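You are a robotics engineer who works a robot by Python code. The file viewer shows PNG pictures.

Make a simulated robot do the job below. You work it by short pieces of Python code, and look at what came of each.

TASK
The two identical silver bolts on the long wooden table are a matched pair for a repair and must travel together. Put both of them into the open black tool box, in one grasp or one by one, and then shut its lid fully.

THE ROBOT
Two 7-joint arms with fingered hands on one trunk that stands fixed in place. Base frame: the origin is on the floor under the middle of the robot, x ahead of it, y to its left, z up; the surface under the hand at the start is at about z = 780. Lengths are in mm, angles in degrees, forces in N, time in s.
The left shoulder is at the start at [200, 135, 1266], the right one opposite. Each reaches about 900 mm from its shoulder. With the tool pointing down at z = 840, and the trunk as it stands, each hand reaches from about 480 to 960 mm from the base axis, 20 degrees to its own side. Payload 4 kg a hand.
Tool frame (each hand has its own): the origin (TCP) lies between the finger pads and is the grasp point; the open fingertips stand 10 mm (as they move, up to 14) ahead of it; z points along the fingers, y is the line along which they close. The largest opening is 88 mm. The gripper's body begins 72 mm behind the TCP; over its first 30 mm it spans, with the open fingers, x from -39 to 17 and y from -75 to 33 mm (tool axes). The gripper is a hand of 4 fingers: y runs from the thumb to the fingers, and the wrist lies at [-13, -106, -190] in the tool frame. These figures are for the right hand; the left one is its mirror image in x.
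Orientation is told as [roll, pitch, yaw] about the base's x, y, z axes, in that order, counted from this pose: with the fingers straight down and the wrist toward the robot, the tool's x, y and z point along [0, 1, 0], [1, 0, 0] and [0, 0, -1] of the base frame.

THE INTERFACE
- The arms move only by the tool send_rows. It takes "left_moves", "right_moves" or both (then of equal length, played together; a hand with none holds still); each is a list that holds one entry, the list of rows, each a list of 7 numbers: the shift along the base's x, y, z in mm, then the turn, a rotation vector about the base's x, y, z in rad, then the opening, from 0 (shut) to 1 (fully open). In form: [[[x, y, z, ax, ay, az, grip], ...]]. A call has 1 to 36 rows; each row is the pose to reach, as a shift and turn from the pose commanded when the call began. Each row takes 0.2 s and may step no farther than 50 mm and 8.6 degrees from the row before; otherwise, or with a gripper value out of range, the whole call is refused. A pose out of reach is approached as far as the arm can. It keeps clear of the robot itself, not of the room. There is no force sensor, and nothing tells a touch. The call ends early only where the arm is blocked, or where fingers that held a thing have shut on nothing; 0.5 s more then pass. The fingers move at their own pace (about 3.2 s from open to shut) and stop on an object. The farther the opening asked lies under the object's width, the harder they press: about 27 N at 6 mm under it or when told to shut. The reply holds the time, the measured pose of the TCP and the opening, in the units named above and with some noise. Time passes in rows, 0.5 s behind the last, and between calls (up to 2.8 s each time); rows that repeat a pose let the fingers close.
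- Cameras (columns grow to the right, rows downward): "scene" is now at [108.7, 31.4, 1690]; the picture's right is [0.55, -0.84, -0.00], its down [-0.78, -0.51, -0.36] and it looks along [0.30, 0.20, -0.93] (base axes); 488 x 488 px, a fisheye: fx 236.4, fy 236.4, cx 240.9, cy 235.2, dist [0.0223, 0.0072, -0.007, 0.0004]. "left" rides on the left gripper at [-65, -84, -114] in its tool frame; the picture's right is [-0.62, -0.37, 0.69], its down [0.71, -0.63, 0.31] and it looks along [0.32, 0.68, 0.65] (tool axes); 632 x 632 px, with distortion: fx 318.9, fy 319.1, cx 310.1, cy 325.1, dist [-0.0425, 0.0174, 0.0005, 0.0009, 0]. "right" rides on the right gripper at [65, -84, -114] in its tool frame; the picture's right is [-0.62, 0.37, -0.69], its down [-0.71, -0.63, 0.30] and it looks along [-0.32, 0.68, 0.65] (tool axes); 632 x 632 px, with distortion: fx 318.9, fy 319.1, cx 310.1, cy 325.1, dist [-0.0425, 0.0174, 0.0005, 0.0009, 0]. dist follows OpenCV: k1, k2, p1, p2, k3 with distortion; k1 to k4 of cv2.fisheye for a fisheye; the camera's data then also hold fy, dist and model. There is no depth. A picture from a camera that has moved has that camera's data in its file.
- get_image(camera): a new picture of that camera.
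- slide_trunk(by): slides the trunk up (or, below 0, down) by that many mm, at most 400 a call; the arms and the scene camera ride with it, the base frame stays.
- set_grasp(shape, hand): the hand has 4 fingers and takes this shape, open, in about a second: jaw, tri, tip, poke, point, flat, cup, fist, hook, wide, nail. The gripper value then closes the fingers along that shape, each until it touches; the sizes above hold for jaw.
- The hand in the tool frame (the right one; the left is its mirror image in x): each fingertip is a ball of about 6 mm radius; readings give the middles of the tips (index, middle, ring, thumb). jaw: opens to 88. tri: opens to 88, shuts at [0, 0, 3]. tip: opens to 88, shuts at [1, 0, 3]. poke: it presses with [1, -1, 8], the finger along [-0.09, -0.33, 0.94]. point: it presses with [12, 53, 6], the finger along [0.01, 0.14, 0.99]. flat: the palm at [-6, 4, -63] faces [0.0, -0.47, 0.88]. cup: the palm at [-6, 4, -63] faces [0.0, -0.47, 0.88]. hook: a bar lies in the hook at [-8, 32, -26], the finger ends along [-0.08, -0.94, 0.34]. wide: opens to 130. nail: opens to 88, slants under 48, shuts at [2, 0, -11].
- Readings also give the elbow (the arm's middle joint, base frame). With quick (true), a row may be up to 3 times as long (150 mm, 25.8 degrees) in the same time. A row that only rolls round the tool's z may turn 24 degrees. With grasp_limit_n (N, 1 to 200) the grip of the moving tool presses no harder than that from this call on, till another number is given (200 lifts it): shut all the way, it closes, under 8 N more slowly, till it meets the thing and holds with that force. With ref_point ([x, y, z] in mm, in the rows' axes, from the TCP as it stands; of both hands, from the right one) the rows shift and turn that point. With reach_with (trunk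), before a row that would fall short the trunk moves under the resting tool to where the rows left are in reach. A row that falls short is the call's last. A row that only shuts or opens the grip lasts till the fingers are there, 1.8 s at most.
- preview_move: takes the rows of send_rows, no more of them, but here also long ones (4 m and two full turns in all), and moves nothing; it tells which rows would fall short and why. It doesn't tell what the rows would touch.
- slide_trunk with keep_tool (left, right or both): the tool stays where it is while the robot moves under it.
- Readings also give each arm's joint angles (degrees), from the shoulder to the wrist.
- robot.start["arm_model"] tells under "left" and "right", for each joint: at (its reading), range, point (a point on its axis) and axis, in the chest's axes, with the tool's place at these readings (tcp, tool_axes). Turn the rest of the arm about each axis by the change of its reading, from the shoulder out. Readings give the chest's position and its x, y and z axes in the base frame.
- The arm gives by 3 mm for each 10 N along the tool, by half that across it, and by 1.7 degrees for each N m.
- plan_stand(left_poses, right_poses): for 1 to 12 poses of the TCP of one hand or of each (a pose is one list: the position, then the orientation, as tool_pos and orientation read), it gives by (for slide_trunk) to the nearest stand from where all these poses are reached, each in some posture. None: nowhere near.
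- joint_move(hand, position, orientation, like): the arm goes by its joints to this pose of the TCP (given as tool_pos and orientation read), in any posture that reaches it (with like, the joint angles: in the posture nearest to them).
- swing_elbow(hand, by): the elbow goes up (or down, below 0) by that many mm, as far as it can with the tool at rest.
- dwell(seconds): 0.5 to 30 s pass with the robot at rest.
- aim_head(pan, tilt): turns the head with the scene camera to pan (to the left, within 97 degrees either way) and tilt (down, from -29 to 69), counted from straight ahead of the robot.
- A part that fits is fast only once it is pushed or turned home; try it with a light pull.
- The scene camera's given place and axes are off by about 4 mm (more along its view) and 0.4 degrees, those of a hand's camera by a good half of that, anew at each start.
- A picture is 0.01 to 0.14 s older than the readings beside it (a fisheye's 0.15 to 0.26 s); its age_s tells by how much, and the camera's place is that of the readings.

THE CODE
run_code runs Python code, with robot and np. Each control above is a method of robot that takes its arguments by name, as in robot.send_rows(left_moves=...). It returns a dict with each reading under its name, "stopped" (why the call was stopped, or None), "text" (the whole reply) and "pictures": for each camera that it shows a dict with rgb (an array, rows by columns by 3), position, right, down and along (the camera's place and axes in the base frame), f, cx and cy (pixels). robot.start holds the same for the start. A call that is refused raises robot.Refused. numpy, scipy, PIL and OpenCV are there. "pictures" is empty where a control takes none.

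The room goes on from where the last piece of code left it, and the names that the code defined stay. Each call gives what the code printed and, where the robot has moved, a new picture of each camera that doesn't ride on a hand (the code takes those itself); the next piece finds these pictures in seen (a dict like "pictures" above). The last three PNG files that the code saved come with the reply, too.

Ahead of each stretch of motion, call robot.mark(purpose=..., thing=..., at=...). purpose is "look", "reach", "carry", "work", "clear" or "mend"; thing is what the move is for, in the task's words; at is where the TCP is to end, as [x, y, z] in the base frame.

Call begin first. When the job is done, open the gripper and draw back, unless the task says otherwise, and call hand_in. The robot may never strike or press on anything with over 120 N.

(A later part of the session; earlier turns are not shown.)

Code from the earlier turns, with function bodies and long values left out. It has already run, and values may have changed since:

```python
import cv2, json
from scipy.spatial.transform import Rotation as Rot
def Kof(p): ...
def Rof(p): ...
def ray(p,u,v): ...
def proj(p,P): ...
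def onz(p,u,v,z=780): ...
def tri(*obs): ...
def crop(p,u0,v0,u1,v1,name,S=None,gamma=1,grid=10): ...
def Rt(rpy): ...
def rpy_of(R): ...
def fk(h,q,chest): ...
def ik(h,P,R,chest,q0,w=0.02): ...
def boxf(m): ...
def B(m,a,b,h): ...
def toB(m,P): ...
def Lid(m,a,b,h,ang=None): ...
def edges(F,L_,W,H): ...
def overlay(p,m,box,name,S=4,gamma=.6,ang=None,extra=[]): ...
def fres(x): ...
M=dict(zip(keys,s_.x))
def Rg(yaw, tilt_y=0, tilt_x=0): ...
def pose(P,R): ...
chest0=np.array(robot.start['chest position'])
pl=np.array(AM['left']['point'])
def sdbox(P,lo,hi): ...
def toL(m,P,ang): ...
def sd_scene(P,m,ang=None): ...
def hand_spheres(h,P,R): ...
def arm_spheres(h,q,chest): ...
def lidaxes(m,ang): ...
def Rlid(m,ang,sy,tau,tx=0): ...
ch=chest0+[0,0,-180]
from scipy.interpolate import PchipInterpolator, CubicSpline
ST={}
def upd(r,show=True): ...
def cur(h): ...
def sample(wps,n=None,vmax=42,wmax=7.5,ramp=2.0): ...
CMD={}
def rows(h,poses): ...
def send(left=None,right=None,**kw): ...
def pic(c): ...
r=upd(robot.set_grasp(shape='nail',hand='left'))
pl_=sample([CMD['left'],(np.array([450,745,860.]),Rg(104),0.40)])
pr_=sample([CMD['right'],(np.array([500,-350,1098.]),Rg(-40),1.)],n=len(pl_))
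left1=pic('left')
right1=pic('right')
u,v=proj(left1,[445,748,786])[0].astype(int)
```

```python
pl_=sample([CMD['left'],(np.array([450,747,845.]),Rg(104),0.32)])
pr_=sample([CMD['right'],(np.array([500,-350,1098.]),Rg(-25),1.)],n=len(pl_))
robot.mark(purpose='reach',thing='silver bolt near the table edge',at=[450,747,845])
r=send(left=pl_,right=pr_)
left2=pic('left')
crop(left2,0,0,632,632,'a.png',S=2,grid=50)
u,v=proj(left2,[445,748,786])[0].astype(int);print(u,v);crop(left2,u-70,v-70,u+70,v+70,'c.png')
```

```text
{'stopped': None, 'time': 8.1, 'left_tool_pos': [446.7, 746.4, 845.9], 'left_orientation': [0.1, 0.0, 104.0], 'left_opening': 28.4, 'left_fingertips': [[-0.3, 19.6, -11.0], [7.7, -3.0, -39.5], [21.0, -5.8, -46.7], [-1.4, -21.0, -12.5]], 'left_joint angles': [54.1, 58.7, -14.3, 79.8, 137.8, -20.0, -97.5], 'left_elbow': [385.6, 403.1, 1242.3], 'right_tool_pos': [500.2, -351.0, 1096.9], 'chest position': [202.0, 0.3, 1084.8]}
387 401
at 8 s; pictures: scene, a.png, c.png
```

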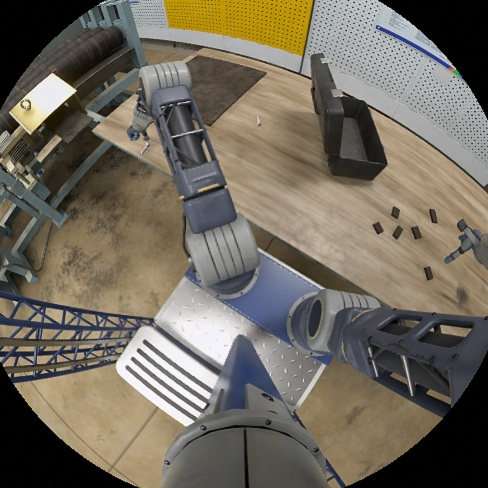

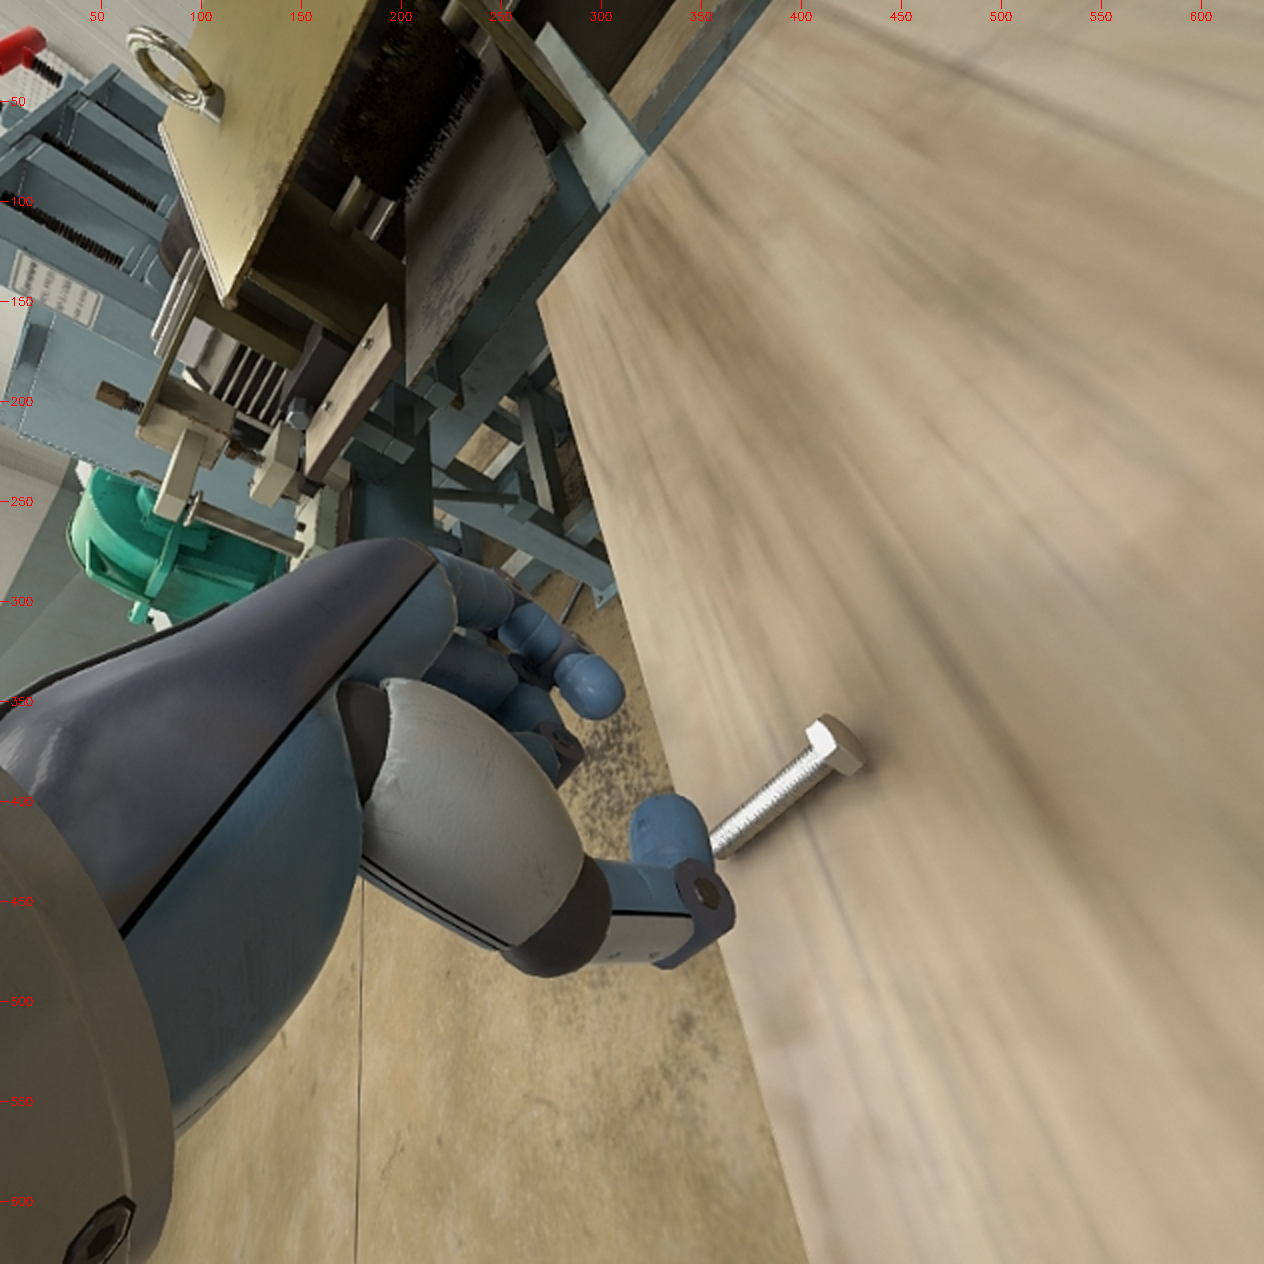

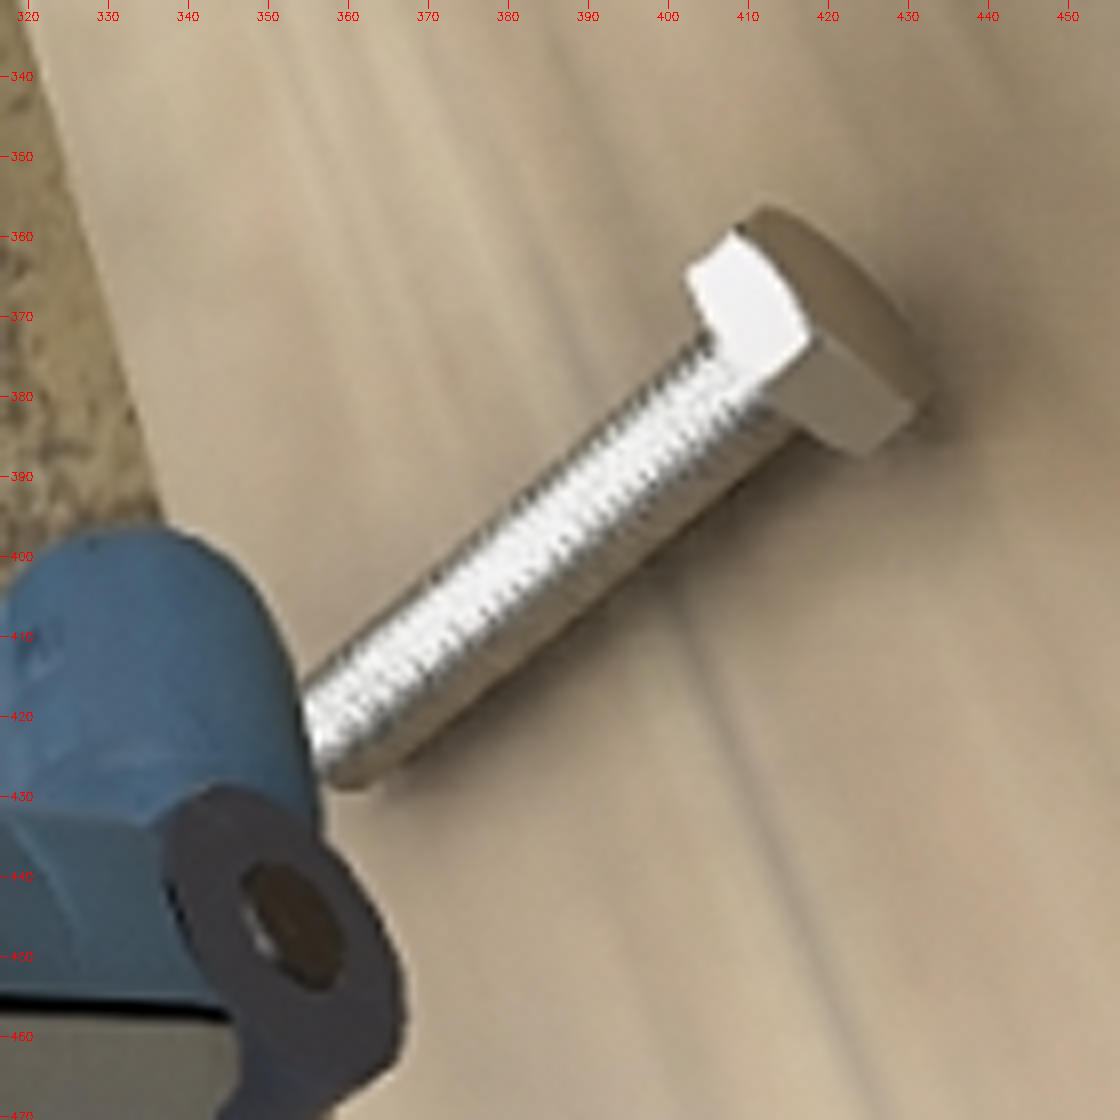

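```python
scene2=seen['scene']
print('table corner',tri((left0,262,567.5),(left1,187.5,586),(left2,268.5,150)))
print('head',tri((left0,363,438),(left2,418,372.5)),'tip',tri((left0,381,460.5),(left2,357,423)))
for z in(778,780,782):
    h=onz(left2,421.5,369.5,z+8.5);t=onz(left2,357,423,z+5);print(z,h,t,np.linalg.norm(h-t),np.degrees(np.arctan2(*(h-t)[1::-1])))
print('edge',onz(left2,319,335),onz(left2,336.5,395),onz(left2,405,631),onz(left0,395,461.5),onz(left1,400,400.5))
P,R=cur('left');T=np.array(ST['left_fingertips'])
print(proj(left2,P+T@R.T),left2['position'],R.T@(left2['position']-P))
a=onz(left2,381,394,787);b=onz(left2,391,406,787);o,d=ray(left2,381,394);print('dia',np.linalg.norm(np.cross(b-o,d)))
crop(left2,260,310,380,450,'c.png')
# table height from texture between two views
def ortho(p,z,x0,x1,y0,y1,res=1.):
    xs=np.arange(x0,x1,res);ys=np.arange(y0,y1,res);X,Y=np.meshgrid(xs,ys,indexing='ij')
    uv=proj(p,np.c_[X.ravel(),Y.ravel(),np.full(X.size,z)]).astype(np.float32).reshape(*X.shape,2)
    return cv2.remap(p['rgb'],uv[...,0],uv[...,1],cv2.INTER_CUBIC)
```

```text
table corner (array([ 404.5, 1158.8,  777.5]), [2.7, 2.4, 4.3])
head (array([471.7, 753. , 789.9]), [0.2, 0.2]) tip (array([418.5, 745.7, 784.1]), [0.0, 0.0])
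778 [473.1 755.3 786.5] [417.8 746.1 783. ] 56.21847157996051 9.377993430444379
780 [473.8 754.4 788.5] [419.1 745.4 785. ] 55.591766851185646 9.358234089923602
782 [474.5 753.5 790.5] [420.4 744.6 787. ] 54.965096976772394 9.338022361301084
edge [405.1 827.1 780. ] [405.9 772.4 780. ] [407.5 643.2 780. ] [402.7 723.7 780. ] [398.4 586.2 780. ]
[[294.4 350.9]
 [249.5 385.2]
 [217.6 409.1]
 [326.6 416.3]] [531.  680.9 958.8] [ -65.8  -83.9 -113. ]
dia 8.970122492624487
at 8 s; pictures: c.png
```

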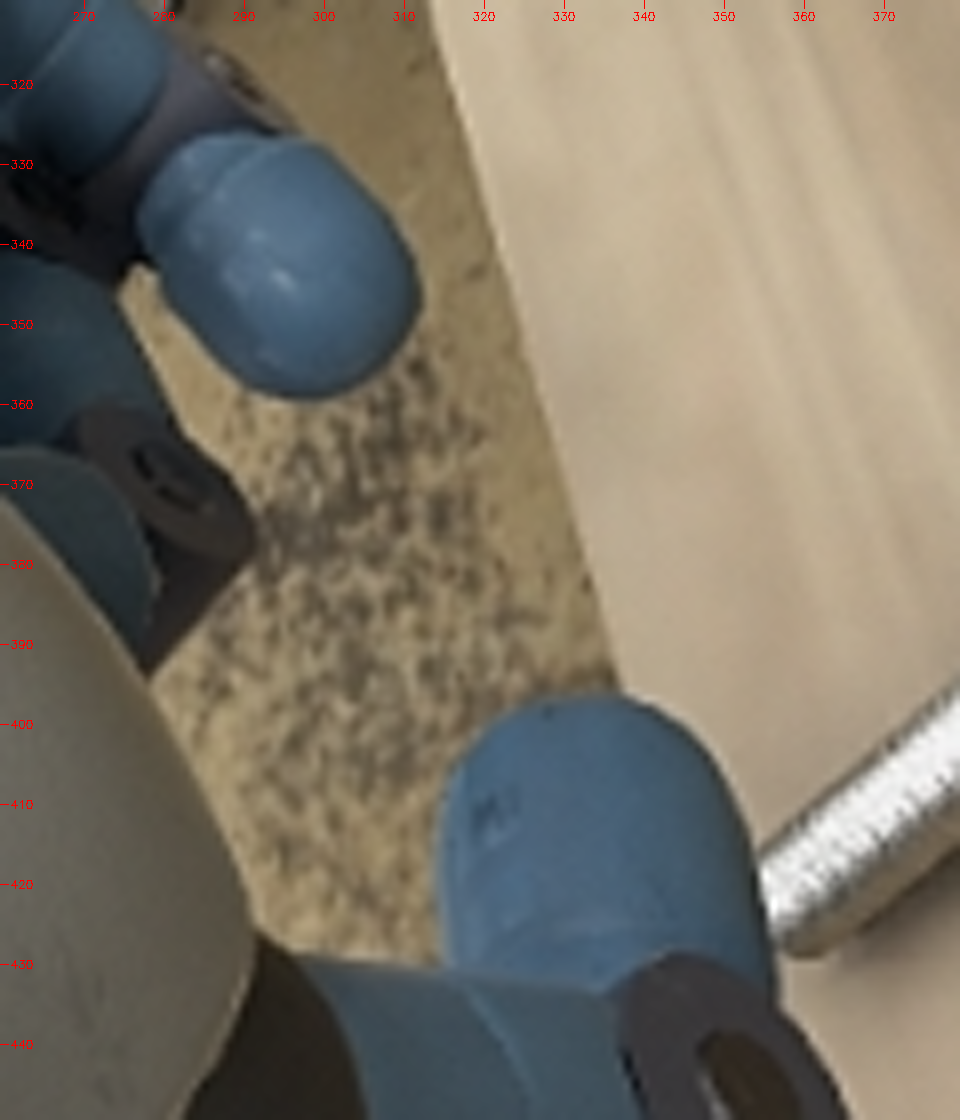

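```python
CMD['left']=(*cur('left'),0.32)
G=np.array([448.5,750.8,775.]);Rb=Rg(99.4)
robot.mark(purpose='reach',thing='silver bolt near the table edge',at=G.tolist())
pl_=sample([CMD['left'],(G+[0,0,25],Rb,0.32),(G,Rb,0.32)],vmax=20)
r=send(left=pl_)
left3=pic('left');crop(left3,220,280,420,480,'c.png')
P,R=cur('left');print(P+np.array(ST['left_fingertips'])@R.T)
```

```text
{'stopped': None, 'time': 9.7, 'left_tool_pos': [450.6, 752.8, 774.9], 'left_orientation': [0.0, -0.2, 99.3], 'left_opening': 28.8, 'left_fingertips': [[-0.3, 19.6, -11.0], [7.7, -3.0, -39.5], [21.0, -5.8, -46.7], [-1.4, -21.0, -12.5]], 'left_joint angles': [53.7, 67.8, -16.6, 75.9, 133.6, -12.7, -93.4], 'left_elbow': [397.5, 420.1, 1188.9], 'right_tool_pos': [500.3, -350.9, 1096.9], 'chest position': [202.0, 0.3, 1084.8]}
[[447.7 772.2 786. ]
 [443.5 748.5 814.4]
 [430.8 743.5 821.6]
 [455.4 732.3 787.3]]
at 10 s; pictures: scene, c.png
```

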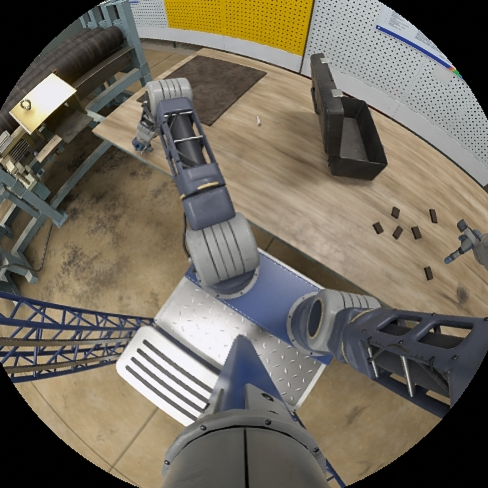

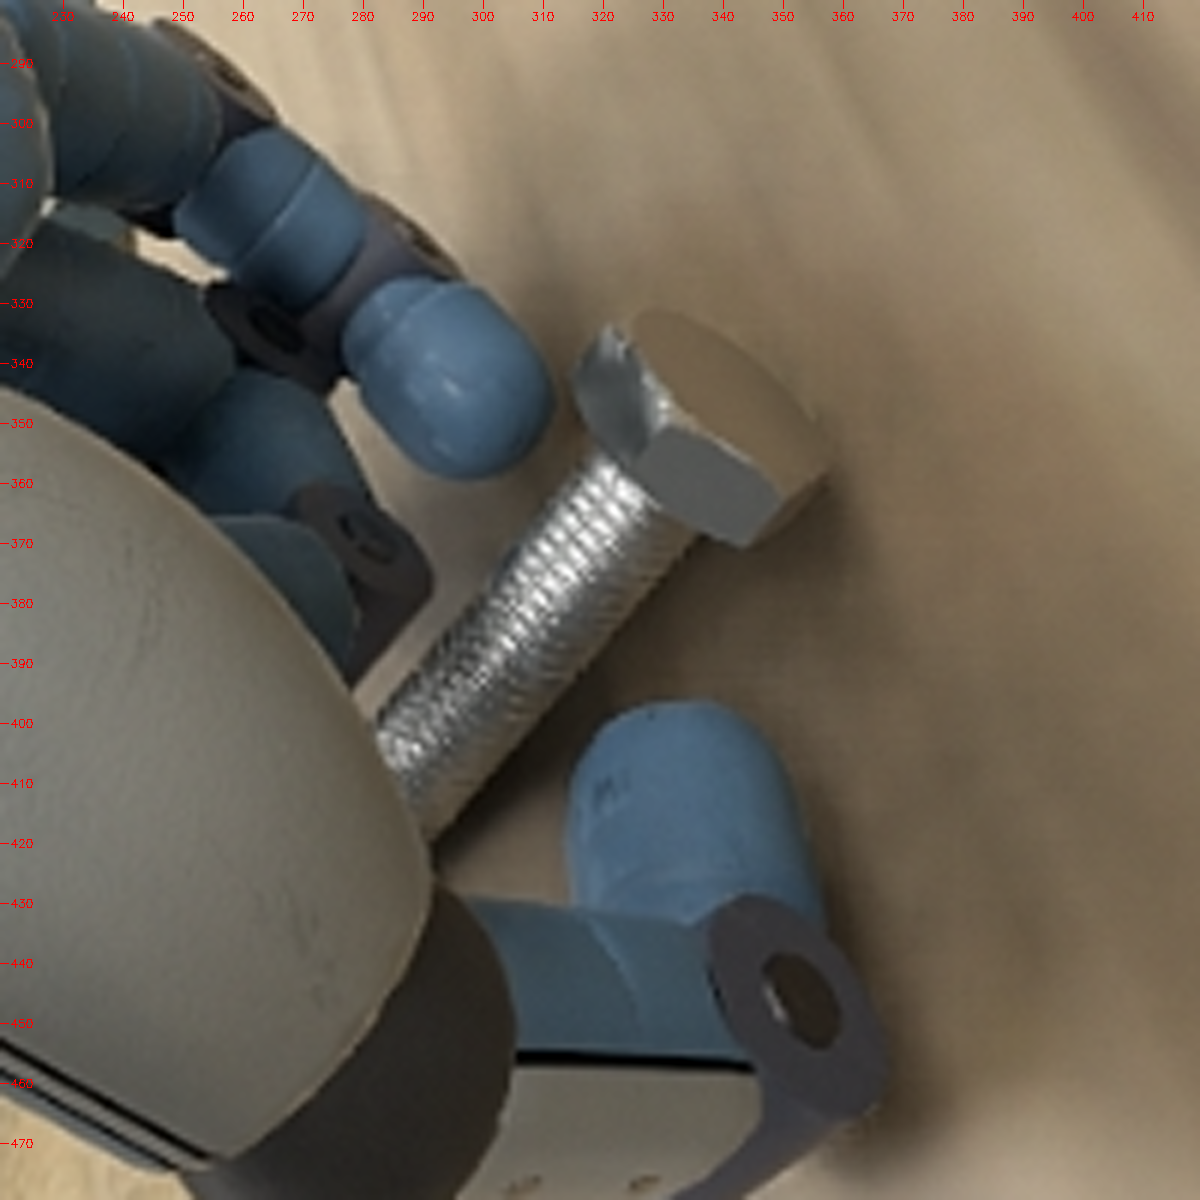

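```python
for a,b in[((417.8,372.5),(330.5,350.5)),((431,381.5),(349.5,363)),((424.5,387.5),(343.5,371)),((411.5,379.5),(323.5,358)),((402.5,364.5),(315,341.5)),((421.5,369.5),(340,346.5))]:
    print(tri((left2,*a),(left3,*b)))
print(onz(left3,310,387,787.3),onz(left3,298,345.5,786),onz(left3,333,414,787.3))
```

```text
(array([474.2, 749. , 798.9]), [0.8, 0.8])
(array([476.4, 743.5, 792.5]), [0.9, 0.9])
(array([471.4, 743. , 791. ]), [0.6, 0.6])
(array([470.2, 747.1, 800. ]), [0.2, 0.2])
(array([467.9, 758.1, 798.1]), [0.4, 0.4])
(array([474.6, 752.7, 791.9]), [0.5, 0.5])
[449.8 748.8 787.3] [449.1 773.4 786. ] [457.  731.8 787.3]
at 10 s; pictures: none, as the robot has not moved
```

```python
P,R,_=CMD['left']
r=send(left=[(P,R,0.)],grasp_limit_n=6)
left4=pic('left');crop(left4,220,280,420,480,'c.png')
```

```text
{'stopped': None, 'time': 12.0, 'left_tool_pos': [450.6, 752.5, 774.8], 'left_orientation': [0.0, -0.2, 99.3], 'left_opening': 3.8, 'left_fingertips': [[-2.7, 4.3, -10.9], [7.3, -2.8, -45.1], [20.6, -5.9, -50.9], [-2.5, -13.1, -11.8]], 'left_joint angles': [53.7, 67.8, -16.6, 76.0, 133.6, -12.7, -93.4], 'left_elbow': [397.5, 420.1, 1188.9], 'right_tool_pos': [500.3, -351.0, 1096.9], 'chest position': [202.0, 0.2, 1084.8]}
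at 12 s; pictures: scene, c.png
```

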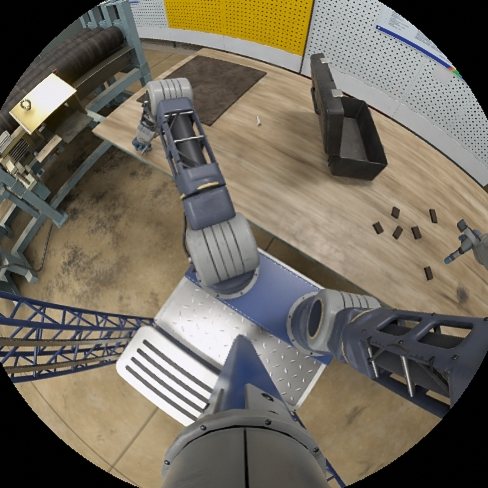

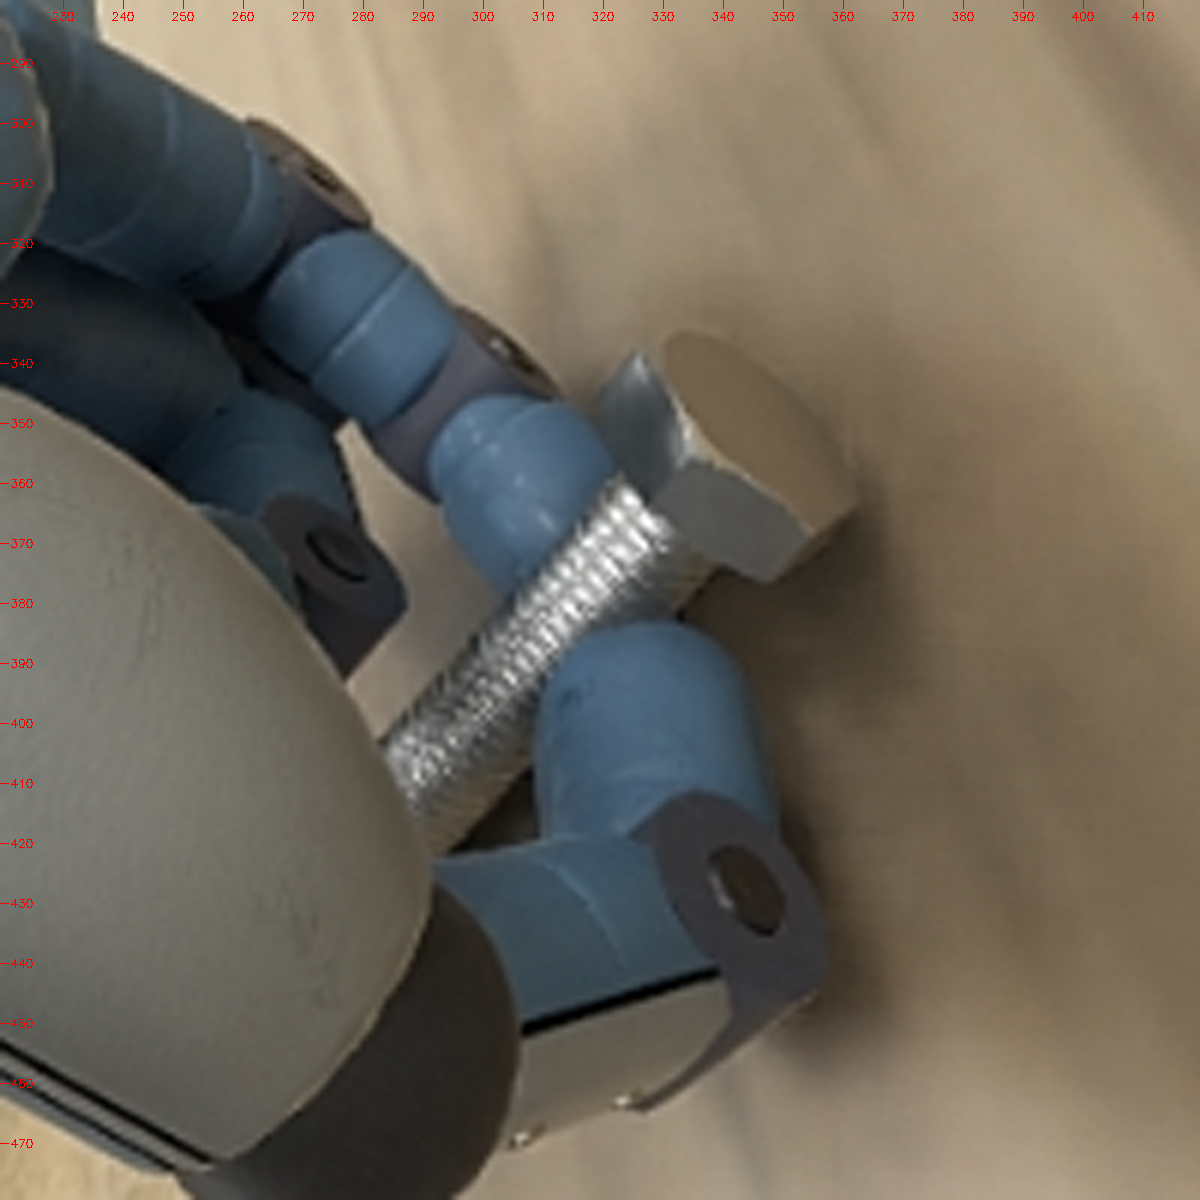

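```python
P,R,_=CMD['left']
robot.mark(purpose='carry',thing='first silver bolt',at=B(M,100,85,6).tolist())
r=send(left=[(P+[0,0,z],R,0.) for z in(6,14,22,30,40)])
left5=pic('left');crop(left5,220,280,420,480,'c.png')
overlay(right1,M,(180,0,380,340),'a.png');overlay(scene2,M,(295,45,400,190),'b.png',S=8)
```

```text
{'stopped': None, 'time': 13.5, 'left_tool_pos': [450.4, 752.7, 815.3], 'left_orientation': [0.0, -0.2, 99.3], 'left_opening': 2.3, 'left_fingertips': [[-4.8, 3.6, -10.4], [6.8, -2.0, -48.8], [20.4, -3.4, -54.7], [-1.8, -13.7, -11.5]], 'left_joint angles': [54.8, 62.5, -14.6, 78.0, 136.1, -15.3, -98.6], 'left_elbow': [383.2, 414.7, 1220.7], 'right_tool_pos': [500.3, -350.9, 1096.9], 'chest position': [201.5, 0.6, 1084.9]}
at 14 s; pictures: scene, c.png, a.png, b.png
```

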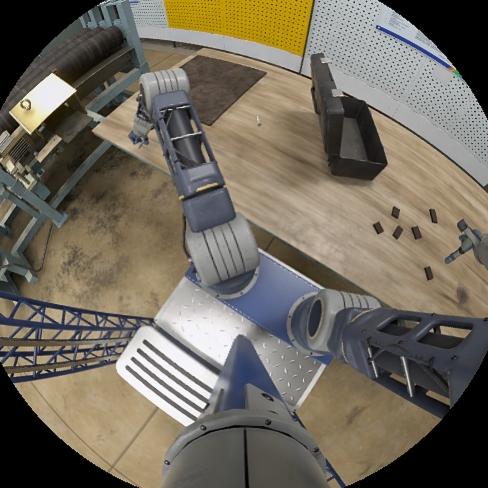

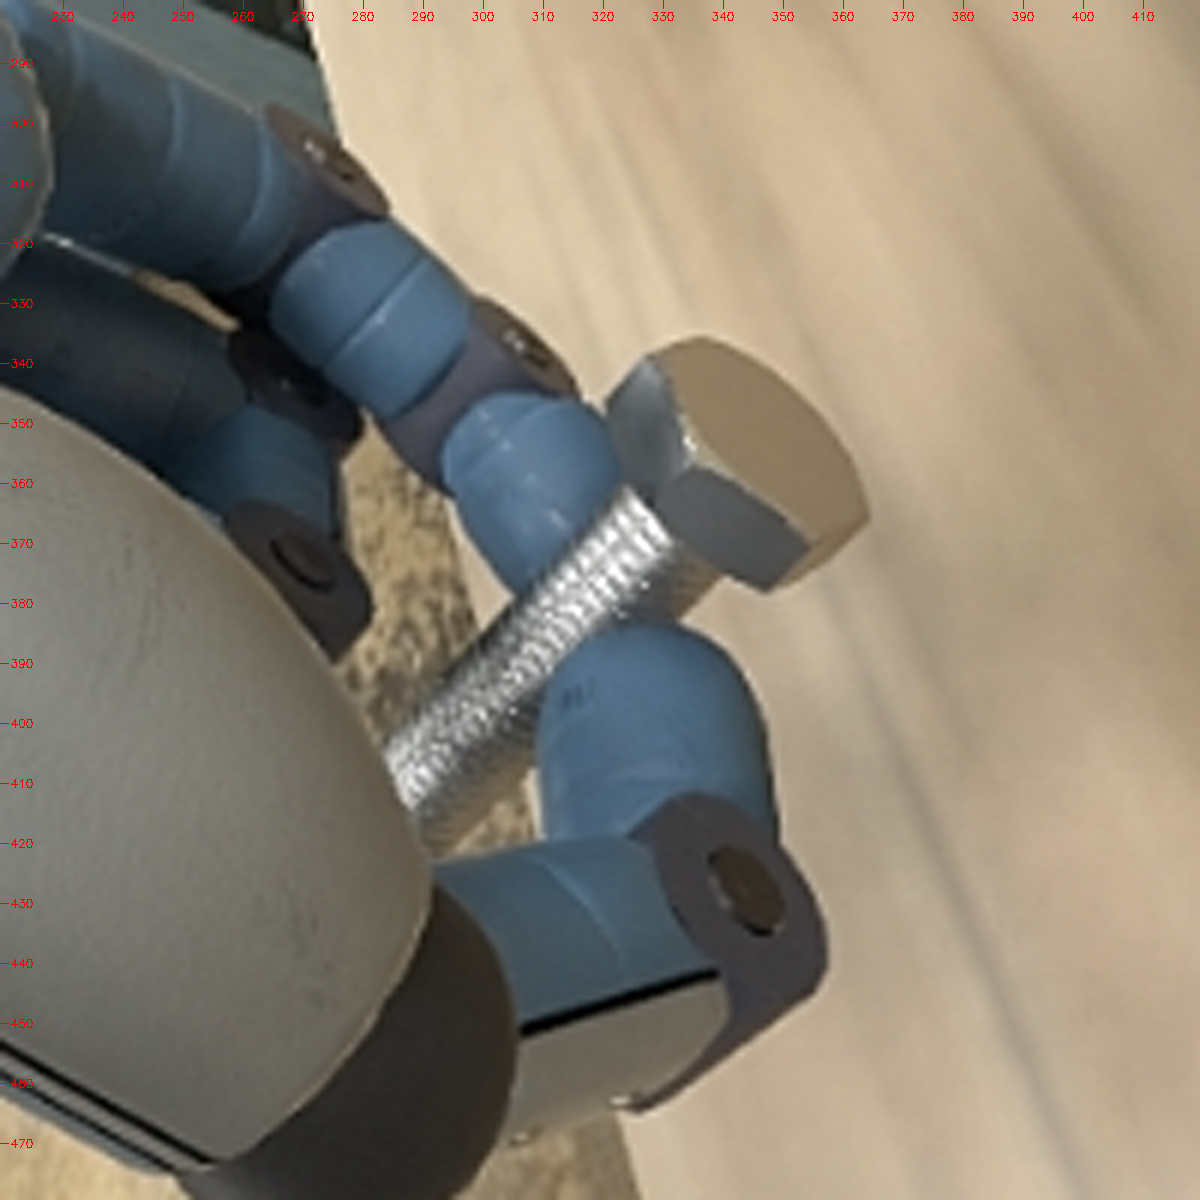

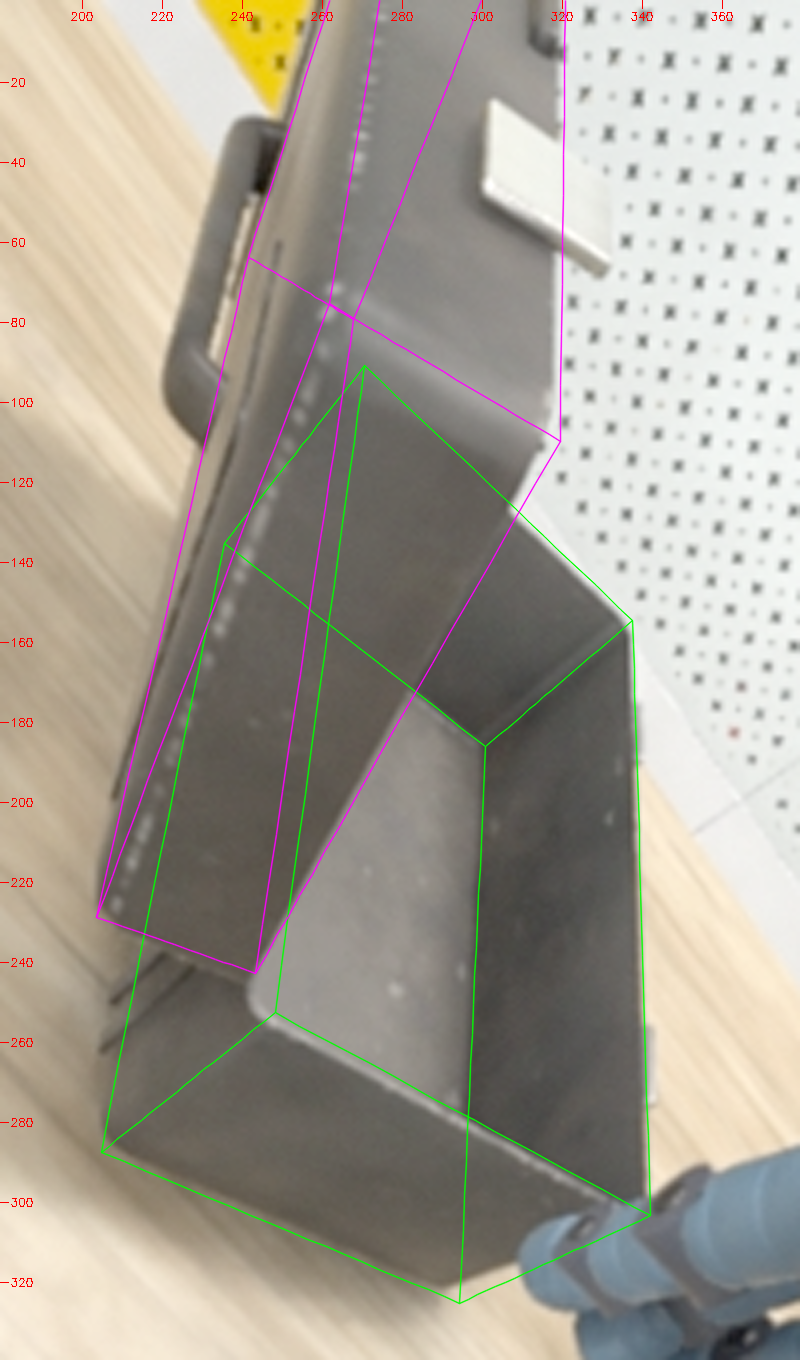

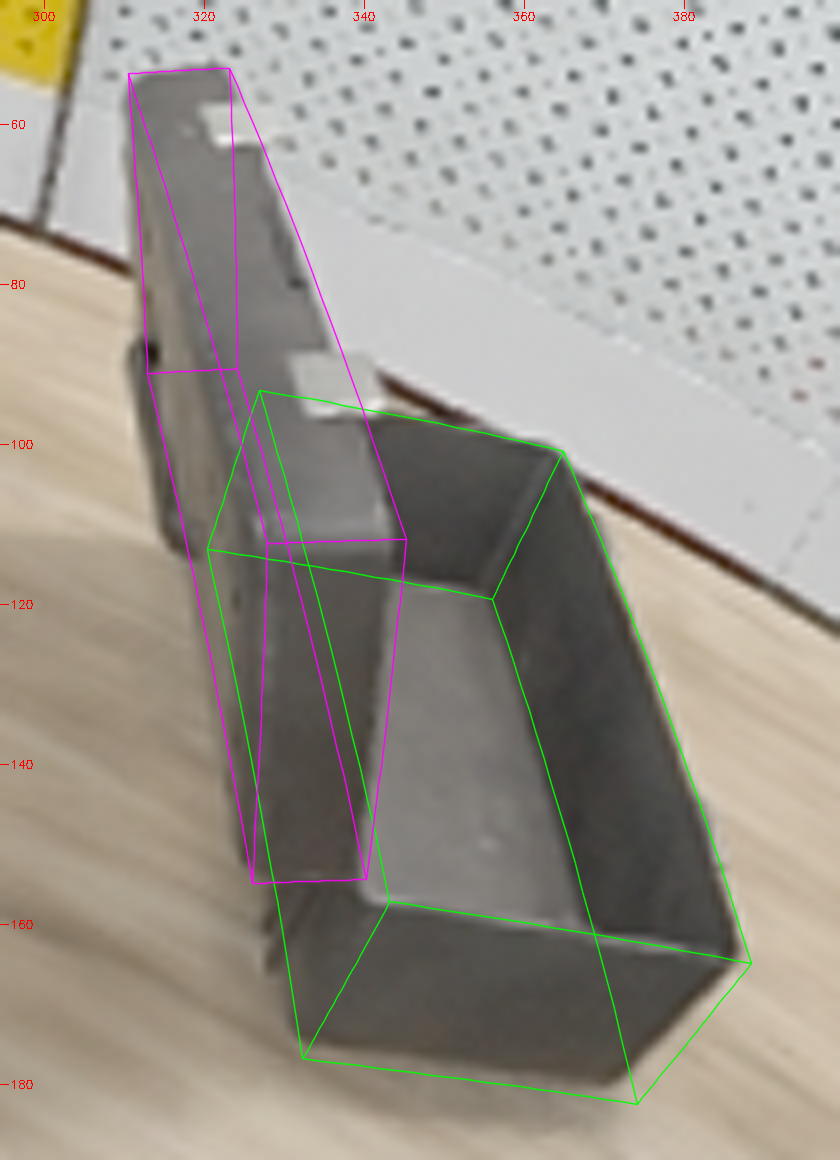

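```python
def chest(): return np.array(ST['chest position'])
def clear(P,R,sw,ang=None,h='left'):
    C,r=hand_spheres(h,P,R);w=C[10];sh=chest()+pl[1];D=np.linalg.norm(w-sh)
    u=(w-sh)/D;x=(362.3**2-321.7**2+D*D)/(2*D);up=np.array([0,0,1.])-u*u[2];up/=np.linalg.norm(up);lf=np.cross(up,u)
    el=sh+u*x+(up*np.cos(np.radians(sw))+lf*np.sin(np.radians(sw)))*np.sqrt(max(362.3**2-x*x,0))
    C=np.r_[C,np.linspace(w,el,12)[1:]];r=np.r_[r,np.linspace(48,60,11)]
    d,dl=sd_scene(C,M,ang);return round((d-r).min()),int((d-r).argmin()),round((dl-r).min()),int((dl-r).argmin()),round(D)
def track(poses,h='left',ang=None):
    q=np.array(ST[h+'_joint angles'])
    for i,(P,R,g) in enumerate(poses):
        q,e=ik(h,P,R,chest(),q);an=ang[i] if ang is not None else None
        print(i,P,q,round(e,1),clear(P,R,0,an),clear(P,R,35,an)[2],clear(P,R,-35,an)[2])
Rbox=Rg(33,0,11)
carry=sample([CMD['left'],(np.array([490,560,915.]),Rg(80),0),(B(M,-110,-90,170),Rg(42,0,5),0),(B(M,-40,80,170),Rg(35,0,8),0),(B(M,75,88,150),Rbox,0)],vmax=40,ramp=3)
down=sample([carry[-1],(B(M,100,82,70),Rbox,0),(B(M,103,80,5),Rbox,0)],vmax=20)
track(carry+down)
print(robot.preview_move(left_moves=rows('left',carry+down[2::3]+down[-1:]))['text'])
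```

```text
0 [450.2 742.8 820.5] [ 53.7  61.  -15.5  80.9 135.6 -13.8 -98.2] 0.0 (599, 21, 427, 23, 566) 503 316
1 [453.6 726.8 831.5] [ 51.4  58.4 -17.3  85.4 134.7 -11.4 -97.5] 0.0 (598, 20, 427, 22, 551) 497 308
2 [458.8 702.8 848. ] [ 47.7  54.6 -20.   91.5 133.7  -8.3 -96.8] 0.0 (593, 18, 423, 21, 528) 482 299
3 [465.8 670.3 869.3] [ 42.5  49.9 -23.8  98.9 132.7  -4.7 -96.4] 0.0 (583, 16, 415, 19, 499) 453 290
4 [473.1 636.7 888.6] [ 36.7  45.6 -27.8 105.6 132.   -1.5 -96.6] 0.0 (557, 11, 402, 18, 471) 423 284
5 [480.8 601.4 904.3] [ 29.8  42.1 -32.5 111.8 132.1   1.4 -97.1] 0.0 (526, 11, 385, 16, 444) 393 281
6 [489.1 564.2 914.4] [ 21.8  39.7 -37.9 117.6 133.3   4.5 -98. ] 0.0 (493, 11, 362, 10, 417) 362 275
7 [497.1 525.9 919.5] [ 13.2  38.4 -43.4 123.  135.4   7.5 -99.4] 0.0 (458, 11, 331, 11, 391) 331 266
8 [504.4 487.4 924.1] [   4.7   37.1  -48.1  127.9  137.5    9.4 -100.9] 0.0 (425, 11, 294, 11, 367) 294 257
9 [511.1 448.8 928.2] [  -3.7   35.8  -52.   132.3  139.6   10.5 -102.1] 0.0 (392, 11, 259, 11, 345) 259 248
10 [517.5 410.  931.8] [ -12.2   34.5  -55.5  136.   141.7   10.7 -102.9] 0.0 (362, 11, 225, 11, 325) 225 225
11 [523.9 371.2 935.1] [ -20.9   33.4  -58.5  139.   143.6   10.  -103.1] 0.0 (334, 11, 194, 11, 309) 194 194
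12 [530.3 332.4 938.1] [ -29.5   32.3  -61.   141.3  145.5    8.5 -102.8] 0.0 (307, 11, 166, 11, 297) 166 166
13 [537.1 293.6 940.8] [ -38.    31.3  -62.8  142.7  147.3    6.2 -101.9] 0.0 (284, 11, 143, 11, 290) 143 143
14 [544.4 254.9 943.1] [ -45.9   30.5  -63.7  143.2  149.     3.3 -100.6] 0.0 (263, 11, 127, 11, 287) 127 127
15 [552.4 216.4 945.1] [-52.8  29.8 -63.5 142.7 150.6  -0.1 -99. ] 0.0 (246, 11, 118, 11, 290) 118 118
16 [561.5 178.  946.9] [-58.2  29.3 -62.1 141.3 152.1  -3.8 -97.4] 0.0 (233, 11, 118, 11, 298) 118 118
17 [571.9 140.  948.3] [-61.8  29.  -59.5 138.8 153.7  -7.6 -96.1] 0.0 (208, 0, 105, 7, 311) 105 105
18 [584.1 102.5 949.3] [-63.6  29.1 -55.8 135.3 155.3 -11.4 -95.5] 0.0 (177, 0, 83, 7, 329) 83 83
19 [598.8  65.9 949.9] [-63.6  29.7 -51.2 130.8 157.2 -15.  -95.7] 0.0 (148, 0, 64, 2, 352) 64 64
20 [616.9  30.9 950. ] [-62.1  31.  -46.3 125.3 159.4 -18.6 -96.9] 0.0 (116, 3, 54, 3, 379) 54 54
21 [640.9  -0.4 950. ] [-59.2  33.1 -41.4 118.5 161.8 -22.4 -98.9] 0.0 (85, 3, 46, 3, 413) 46 46
22 [668.8 -28.2 950. ] [-54.6  35.5 -35.3 110.6 162.  -26.6 -99.7] 0.0 (62, 3, 36, 3, 449) 36 36
23 [700.3 -51.9 950. ] [ -49.2   38.4  -29.3  101.9  162.   -31.  -101.2] 0.0 (51, 3, 34, 4, 487) 34 34
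24 [736.  -68.3 950. ] [ -43.2   42.   -23.5   92.2  162.   -35.5 -103.7] 0.0 (42, 3, 51, 4, 525) 51 51
25 [775.  -68.6 948.7] [ -36.4   46.   -18.1   82.4  162.   -39.5 -107.7] 0.0 (42, 4, 69, 4, 561) 69 69
26 [811.3 -55.  942. ] [ -29.7   50.3  -13.6   73.6  162.   -42.5 -112.1] 0.0 (44, 1, 73, 4, 589) 73 73
27 [835.8 -39.6 935.9] [ -25.2   53.6  -10.7   67.4  162.   -44.5 -115.5] 0.0 (44, 1, 71, 4, 607) 62 71
28 [851.  -27.7 931.9] [ -22.3   55.8   -8.9   63.1  162.   -46.  -117.7] 0.0 (51, 4, 67, 4, 618) 49 67
29 [858.3 -21.4 930. ] [ -21.    57.    -8.    61.   162.   -46.8 -118.9] 0.0 (48, 4, 65, 4, 624) 42 65
30 [860.4 -19.6 924.4] [ -20.7   57.7   -8.    60.6  162.   -46.4 -118.9] 0.0 (45, 4, 63, 4, 625) 37 63
31 [864.2 -16.2 913. ] [ -20.2   59.1   -8.    59.7  162.   -45.7 -119. ] 0.0 (40, 4, 56, 15, 627) 28 60
32 [869.5 -11.6 895.7] [ -19.6   61.3   -8.    58.5  162.   -44.7 -119.1] 0.0 (36, 4, 44, 16, 630) 16 60
33 [873.7  -7.7 877.9] [ -19.1   63.5   -8.    57.2  162.   -43.7 -119. ] 0.0 (35, 4, 34, 16, 632) 5 56
34 [876.5  -4.9 859.6] [ -18.8   65.6   -8.1   56.2  161.9  -42.5 -118.8] 0.0 (33, 5, 28, 16, 635) -4 50
35 [877.6  -3.2 841. ] [ -18.7   67.6   -8.2   55.6  161.8  -41.2 -118.3] 0.0 (32, 7, 23, 16, 636) -8 45
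36 [878.2  -2.  822.4] [ -18.6   69.7   -8.4   54.8  161.7  -40.  -117.8] 0.0 (30, 7, 19, 16, 638) -11 40
37 [878.7  -1.1 803.7] [ -18.5   71.8   -8.6   53.8  161.7  -38.9 -117.2] 0.0 (26, 11, 15, 16, 640) -13 35
38 [878.8  -0.8 791.2] [ -18.5   73.3   -8.8   53.   161.6  -38.3 -116.9] 0.0 (20, 11, 12, 16, 641) -14 32
39 [878.8  -0.7 785. ] [ -18.5   74.    -8.8   52.6  161.6  -38.  -116.7] 0.0 (18, 11, 11, 16, 642) -15 31
every row is in reach
left fingertips at the last pose, as now bent (base frame): [[888.0, 0.0, 794.0], [883.0, 10.0, 833.0], [874.0, 22.0, 840.0], [872.0, -8.0, 798.0]]
at 14 s; pictures: scene
```

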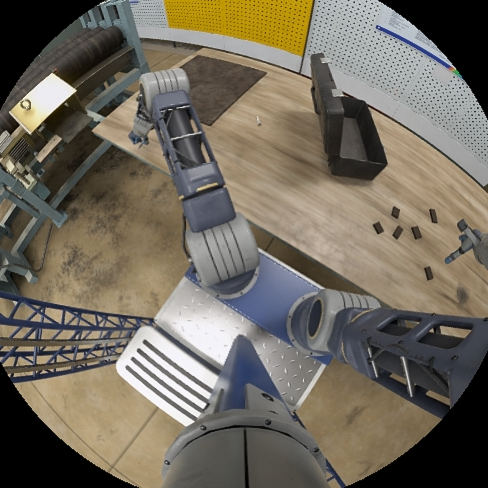

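```python
Rbox=Rg(36,0,11)
carry=sample([CMD['left'],(np.array([560,540,900.]),Rg(80),0),(np.array([605,230,945.]),Rg(58,0,5),0),(B(M,-105,-50,170),Rg(45,0,8),0),(B(M,-40,75,170),Rg(38,0,10),0),(B(M,75,88,150),Rbox,0)],vmax=40,ramp=3)
down=sample([carry[-1],(B(M,98,84,70),Rbox,0),(B(M,100,83,5),Rbox,0)],vmax=20)
track(carry+down)
print(len(carry),robot.preview_move(left_moves=rows('left',carry+down[-1:]))['text'])
```

```text
0 [453.9 743.6 818.9] [ 53.6  61.5 -15.2  80.  135.7 -14.4 -98.2] 0.0 (597, 21, 425, 23, 569) 501 315
1 [464.5 729.  826.7] [ 51.2  59.6 -16.4  83.1 135.3 -13.2 -97.3] 0.0 (591, 20, 420, 23, 558) 491 304
2 [480.  706.7 838.2] [ 47.4  57.  -18.3  87.3 134.6 -11.5 -96.1] 0.0 (581, 18, 411, 21, 544) 474 290
3 [499.8 676.1 852.8] [ 42.3  53.7 -20.7  92.5 133.9  -9.7 -94.6] 0.0 (563, 17, 395, 20, 524) 441 274
4 [518.3 644.3 866.6] [ 36.8  50.7 -23.2  97.3 133.2  -8.  -93.4] 0.0 (539, 11, 377, 18, 505) 406 261
5 [534.9 611.1 879.3] [ 31.   47.9 -26.  101.9 132.7  -6.5 -92.2] 0.0 (504, 11, 355, 17, 487) 372 252
6 [549.1 576.3 890.6] [ 24.6  45.4 -29.2 106.5 132.3  -4.9 -91.1] 0.0 (469, 11, 332, 16, 467) 338 242
7 [560.1 539.8 900. ] [ 17.4  43.2 -33.1 111.1 132.2  -3.  -90. ] 0.0 (435, 11, 305, 10, 447) 305 232
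8 [568.3 502.3 908.2] [ 10.2  41.2 -36.8 115.6 132.4  -1.5 -89.3] 0.0 (402, 11, 273, 10, 426) 273 221
9 [575.1 464.3 915.9] [  3.4  39.  -39.5 119.5 132.6  -1.  -88.9] 0.0 (371, 11, 242, 10, 408) 242 210
10 [580.9 426.1 922.9] [ -2.9  36.6 -41.4 122.9 132.7  -1.4 -88.4] 0.0 (341, 11, 207, 11, 391) 207 198
11 [585.9 387.7 929.2] [ -9.   34.2 -42.6 125.8 132.8  -2.6 -87.9] 0.0 (313, 11, 172, 11, 377) 172 172
12 [590.5 349.1 934.6] [-14.7  31.8 -43.  128.  133.1  -4.4 -87.1] 0.0 (286, 11, 138, 11, 366) 138 138
13 [595.  310.3 939.2] [-20.1  29.7 -42.8 129.6 133.4  -6.7 -86. ] 0.0 (260, 11, 105, 11, 358) 105 105
14 [599.6 271.4 942.7] [-25.1  27.8 -41.8 130.6 134.   -9.3 -84.8] 0.0 (238, 11, 77, 11, 353) 77 77
15 [604.6 232.6 944.9] [-29.6  26.6 -40.3 130.8 134.9 -12.  -83.4] 0.0 (218, 11, 58, 11, 352) 58 58
16 [609.2 193.6 946.3] [-33.8  25.8 -38.3 130.4 136.  -14.8 -82. ] 0.0 (202, 11, 56, 11, 354) 56 56
17 [612.8 154.5 947.5] [-37.5  25.3 -35.9 129.4 137.5 -17.7 -80.8] 0.0 (187, 1, 72, 11, 359) 72 72
18 [616.3 115.4 948.5] [-40.5  25.3 -33.1 127.8 139.4 -20.8 -80. ] 0.0 (161, 0, 56, 7, 367) 56 56
19 [620.5  76.3 949.3] [-42.8  25.8 -30.  125.3 141.6 -23.9 -79.8] 0.0 (135, 0, 45, 2, 380) 45 45
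20 [626.7  37.5 949.8] [-44.3  26.9 -26.7 121.9 144.  -26.8 -80.4] 0.0 (114, 3, 45, 2, 396) 45 45
21 [638.8   0.4 950. ] [-44.3  28.9 -23.  116.9 146.6 -29.7 -82.6] 0.0 (89, 3, 49, 3, 420) 49 49
22 [665.5 -28.2 950. ] [-41.9  32.2 -19.2 109.4 149.5 -32.8 -86.8] 0.0 (65, 3, 39, 3, 454) 39 39
23 [698.1 -50.  950. ] [-38.8  36.2 -15.8 100.7 152.1 -36.1 -91.5] 0.0 (50, 3, 32, 4, 492) 32 32
24 [734.6 -64.3 950. ] [-35.2  40.7 -12.8  91.1 154.3 -39.8 -96.6] 0.0 (40, 3, 44, 4, 529) 44 44
25 [773.5 -64.6 948.7] [ -30.9   45.4  -10.3   81.4  156.1  -43.1 -102.1] 0.0 (40, 4, 62, 4, 564) 62 62
26 [810.4 -53.  942.2] [ -26.4   50.3   -8.2   72.5  157.4  -45.5 -107.3] 0.0 (45, 1, 69, 4, 592) 69 69
27 [835.4 -38.9 936.1] [ -23.2   53.8   -7.    66.2  158.2  -47.1 -110.9] 0.0 (44, 1, 68, 4, 610) 63 68
28 [850.9 -27.6 932. ] [ -21.2   56.2   -6.2   62.1  158.7  -48.3 -113.2] 0.0 (49, 4, 64, 4, 621) 50 64
29 [858.3 -21.4 930. ] [ -20.1   57.3   -5.9   60.   159.   -48.9 -114.4] 0.0 (46, 4, 62, 4, 626) 44 62
30 [860.3 -19.9 924.3] [ -19.9   58.1   -5.9   59.6  158.9  -48.5 -114.4] 0.0 (43, 4, 61, 4, 627) 39 61
31 [864.1 -16.9 912.9] [ -19.5   59.5   -5.9   58.7  158.9  -47.8 -114.5] 0.0 (38, 4, 58, 16, 629) 31 59
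32 [869.2 -12.8 895.5] [ -19.    61.7   -5.9   57.4  158.9  -46.8 -114.5] 0.0 (35, 4, 47, 16, 632) 19 59
33 [873.2  -9.6 877.6] [ -18.6   63.9   -6.    56.2  158.8  -45.8 -114.3] 0.0 (34, 4, 38, 16, 635) 8 56
34 [875.8  -7.3 859.3] [ -18.3   66.    -6.1   55.2  158.7  -44.7 -114. ] 0.0 (32, 5, 32, 16, 637) 0 54
35 [876.7  -6.2 840.8] [ -18.3   68.    -6.3   54.5  158.6  -43.4 -113.5] 0.0 (32, 5, 28, 16, 638) -4 50
36 [877.2  -5.5 822.2] [ -18.3   70.    -6.6   53.7  158.5  -42.3 -112.9] 0.0 (31, 5, 24, 16, 640) -6 45
37 [877.6  -5.  803.6] [ -18.3   72.2   -6.8   52.7  158.4  -41.2 -112.3] 0.0 (21, 11, 20, 16, 642) -8 41
38 [877.7  -4.8 791.2] [ -18.3   73.7   -6.9   51.9  158.3  -40.6 -111.9] 0.0 (14, 11, 18, 16, 644) -9 38
39 [877.7  -4.8 785. ] [ -18.3   74.4   -7.    51.5  158.3  -40.3 -111.7] 0.0 (12, 11, 17, 16, 645) -10 36
30 every row is in reach
left fingertips at the last pose, as now bent (base frame): [[886.0, -4.0, 794.0], [881.0, 6.0, 833.0], [872.0, 17.0, 840.0], [871.0, -12.0, 798.0]]
at 14 s; pictures: scene
```

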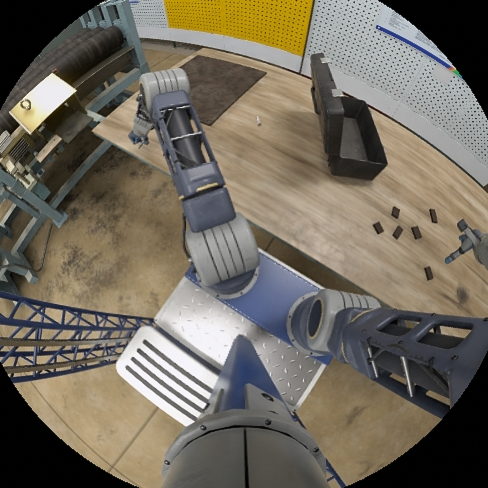

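```python
robot.mark(purpose='carry',thing='first silver bolt',at=B(M,100,83,6).tolist())
r=send(left=carry)
left6=pic('left');right6=pic('right')
overlay(left6,M,(0,0,632,632),'a.png',S=2);overlay(right6,M,(0,0,632,632),'b.png',S=2)
sc=pic('scene');overlay(sc,M,(250,40,420,240),'c.png',S=6)
```

```text
{'stopped': None, 'time': 19.9, 'left_tool_pos': [860.3, -20.2, 930.9], 'left_orientation': [-0.2, 11.0, 36.1], 'left_opening': 2.3, 'left_fingertips': [[-4.8, 3.6, -10.4], [6.8, -2.0, -48.8], [20.4, -3.4, -54.7], [-1.8, -13.7, -11.5]], 'left_joint angles': [-11.7, 57.2, 11.4, 60.6, 141.0, -52.2, -105.5], 'left_elbow': [515.6, 62.6, 1251.3], 'right_tool_pos': [501.1, -350.2, 1097.0], 'chest position': [201.9, 0.0, 1085.3]}
at 20 s; pictures: scene, a.png, b.png, c.png
```

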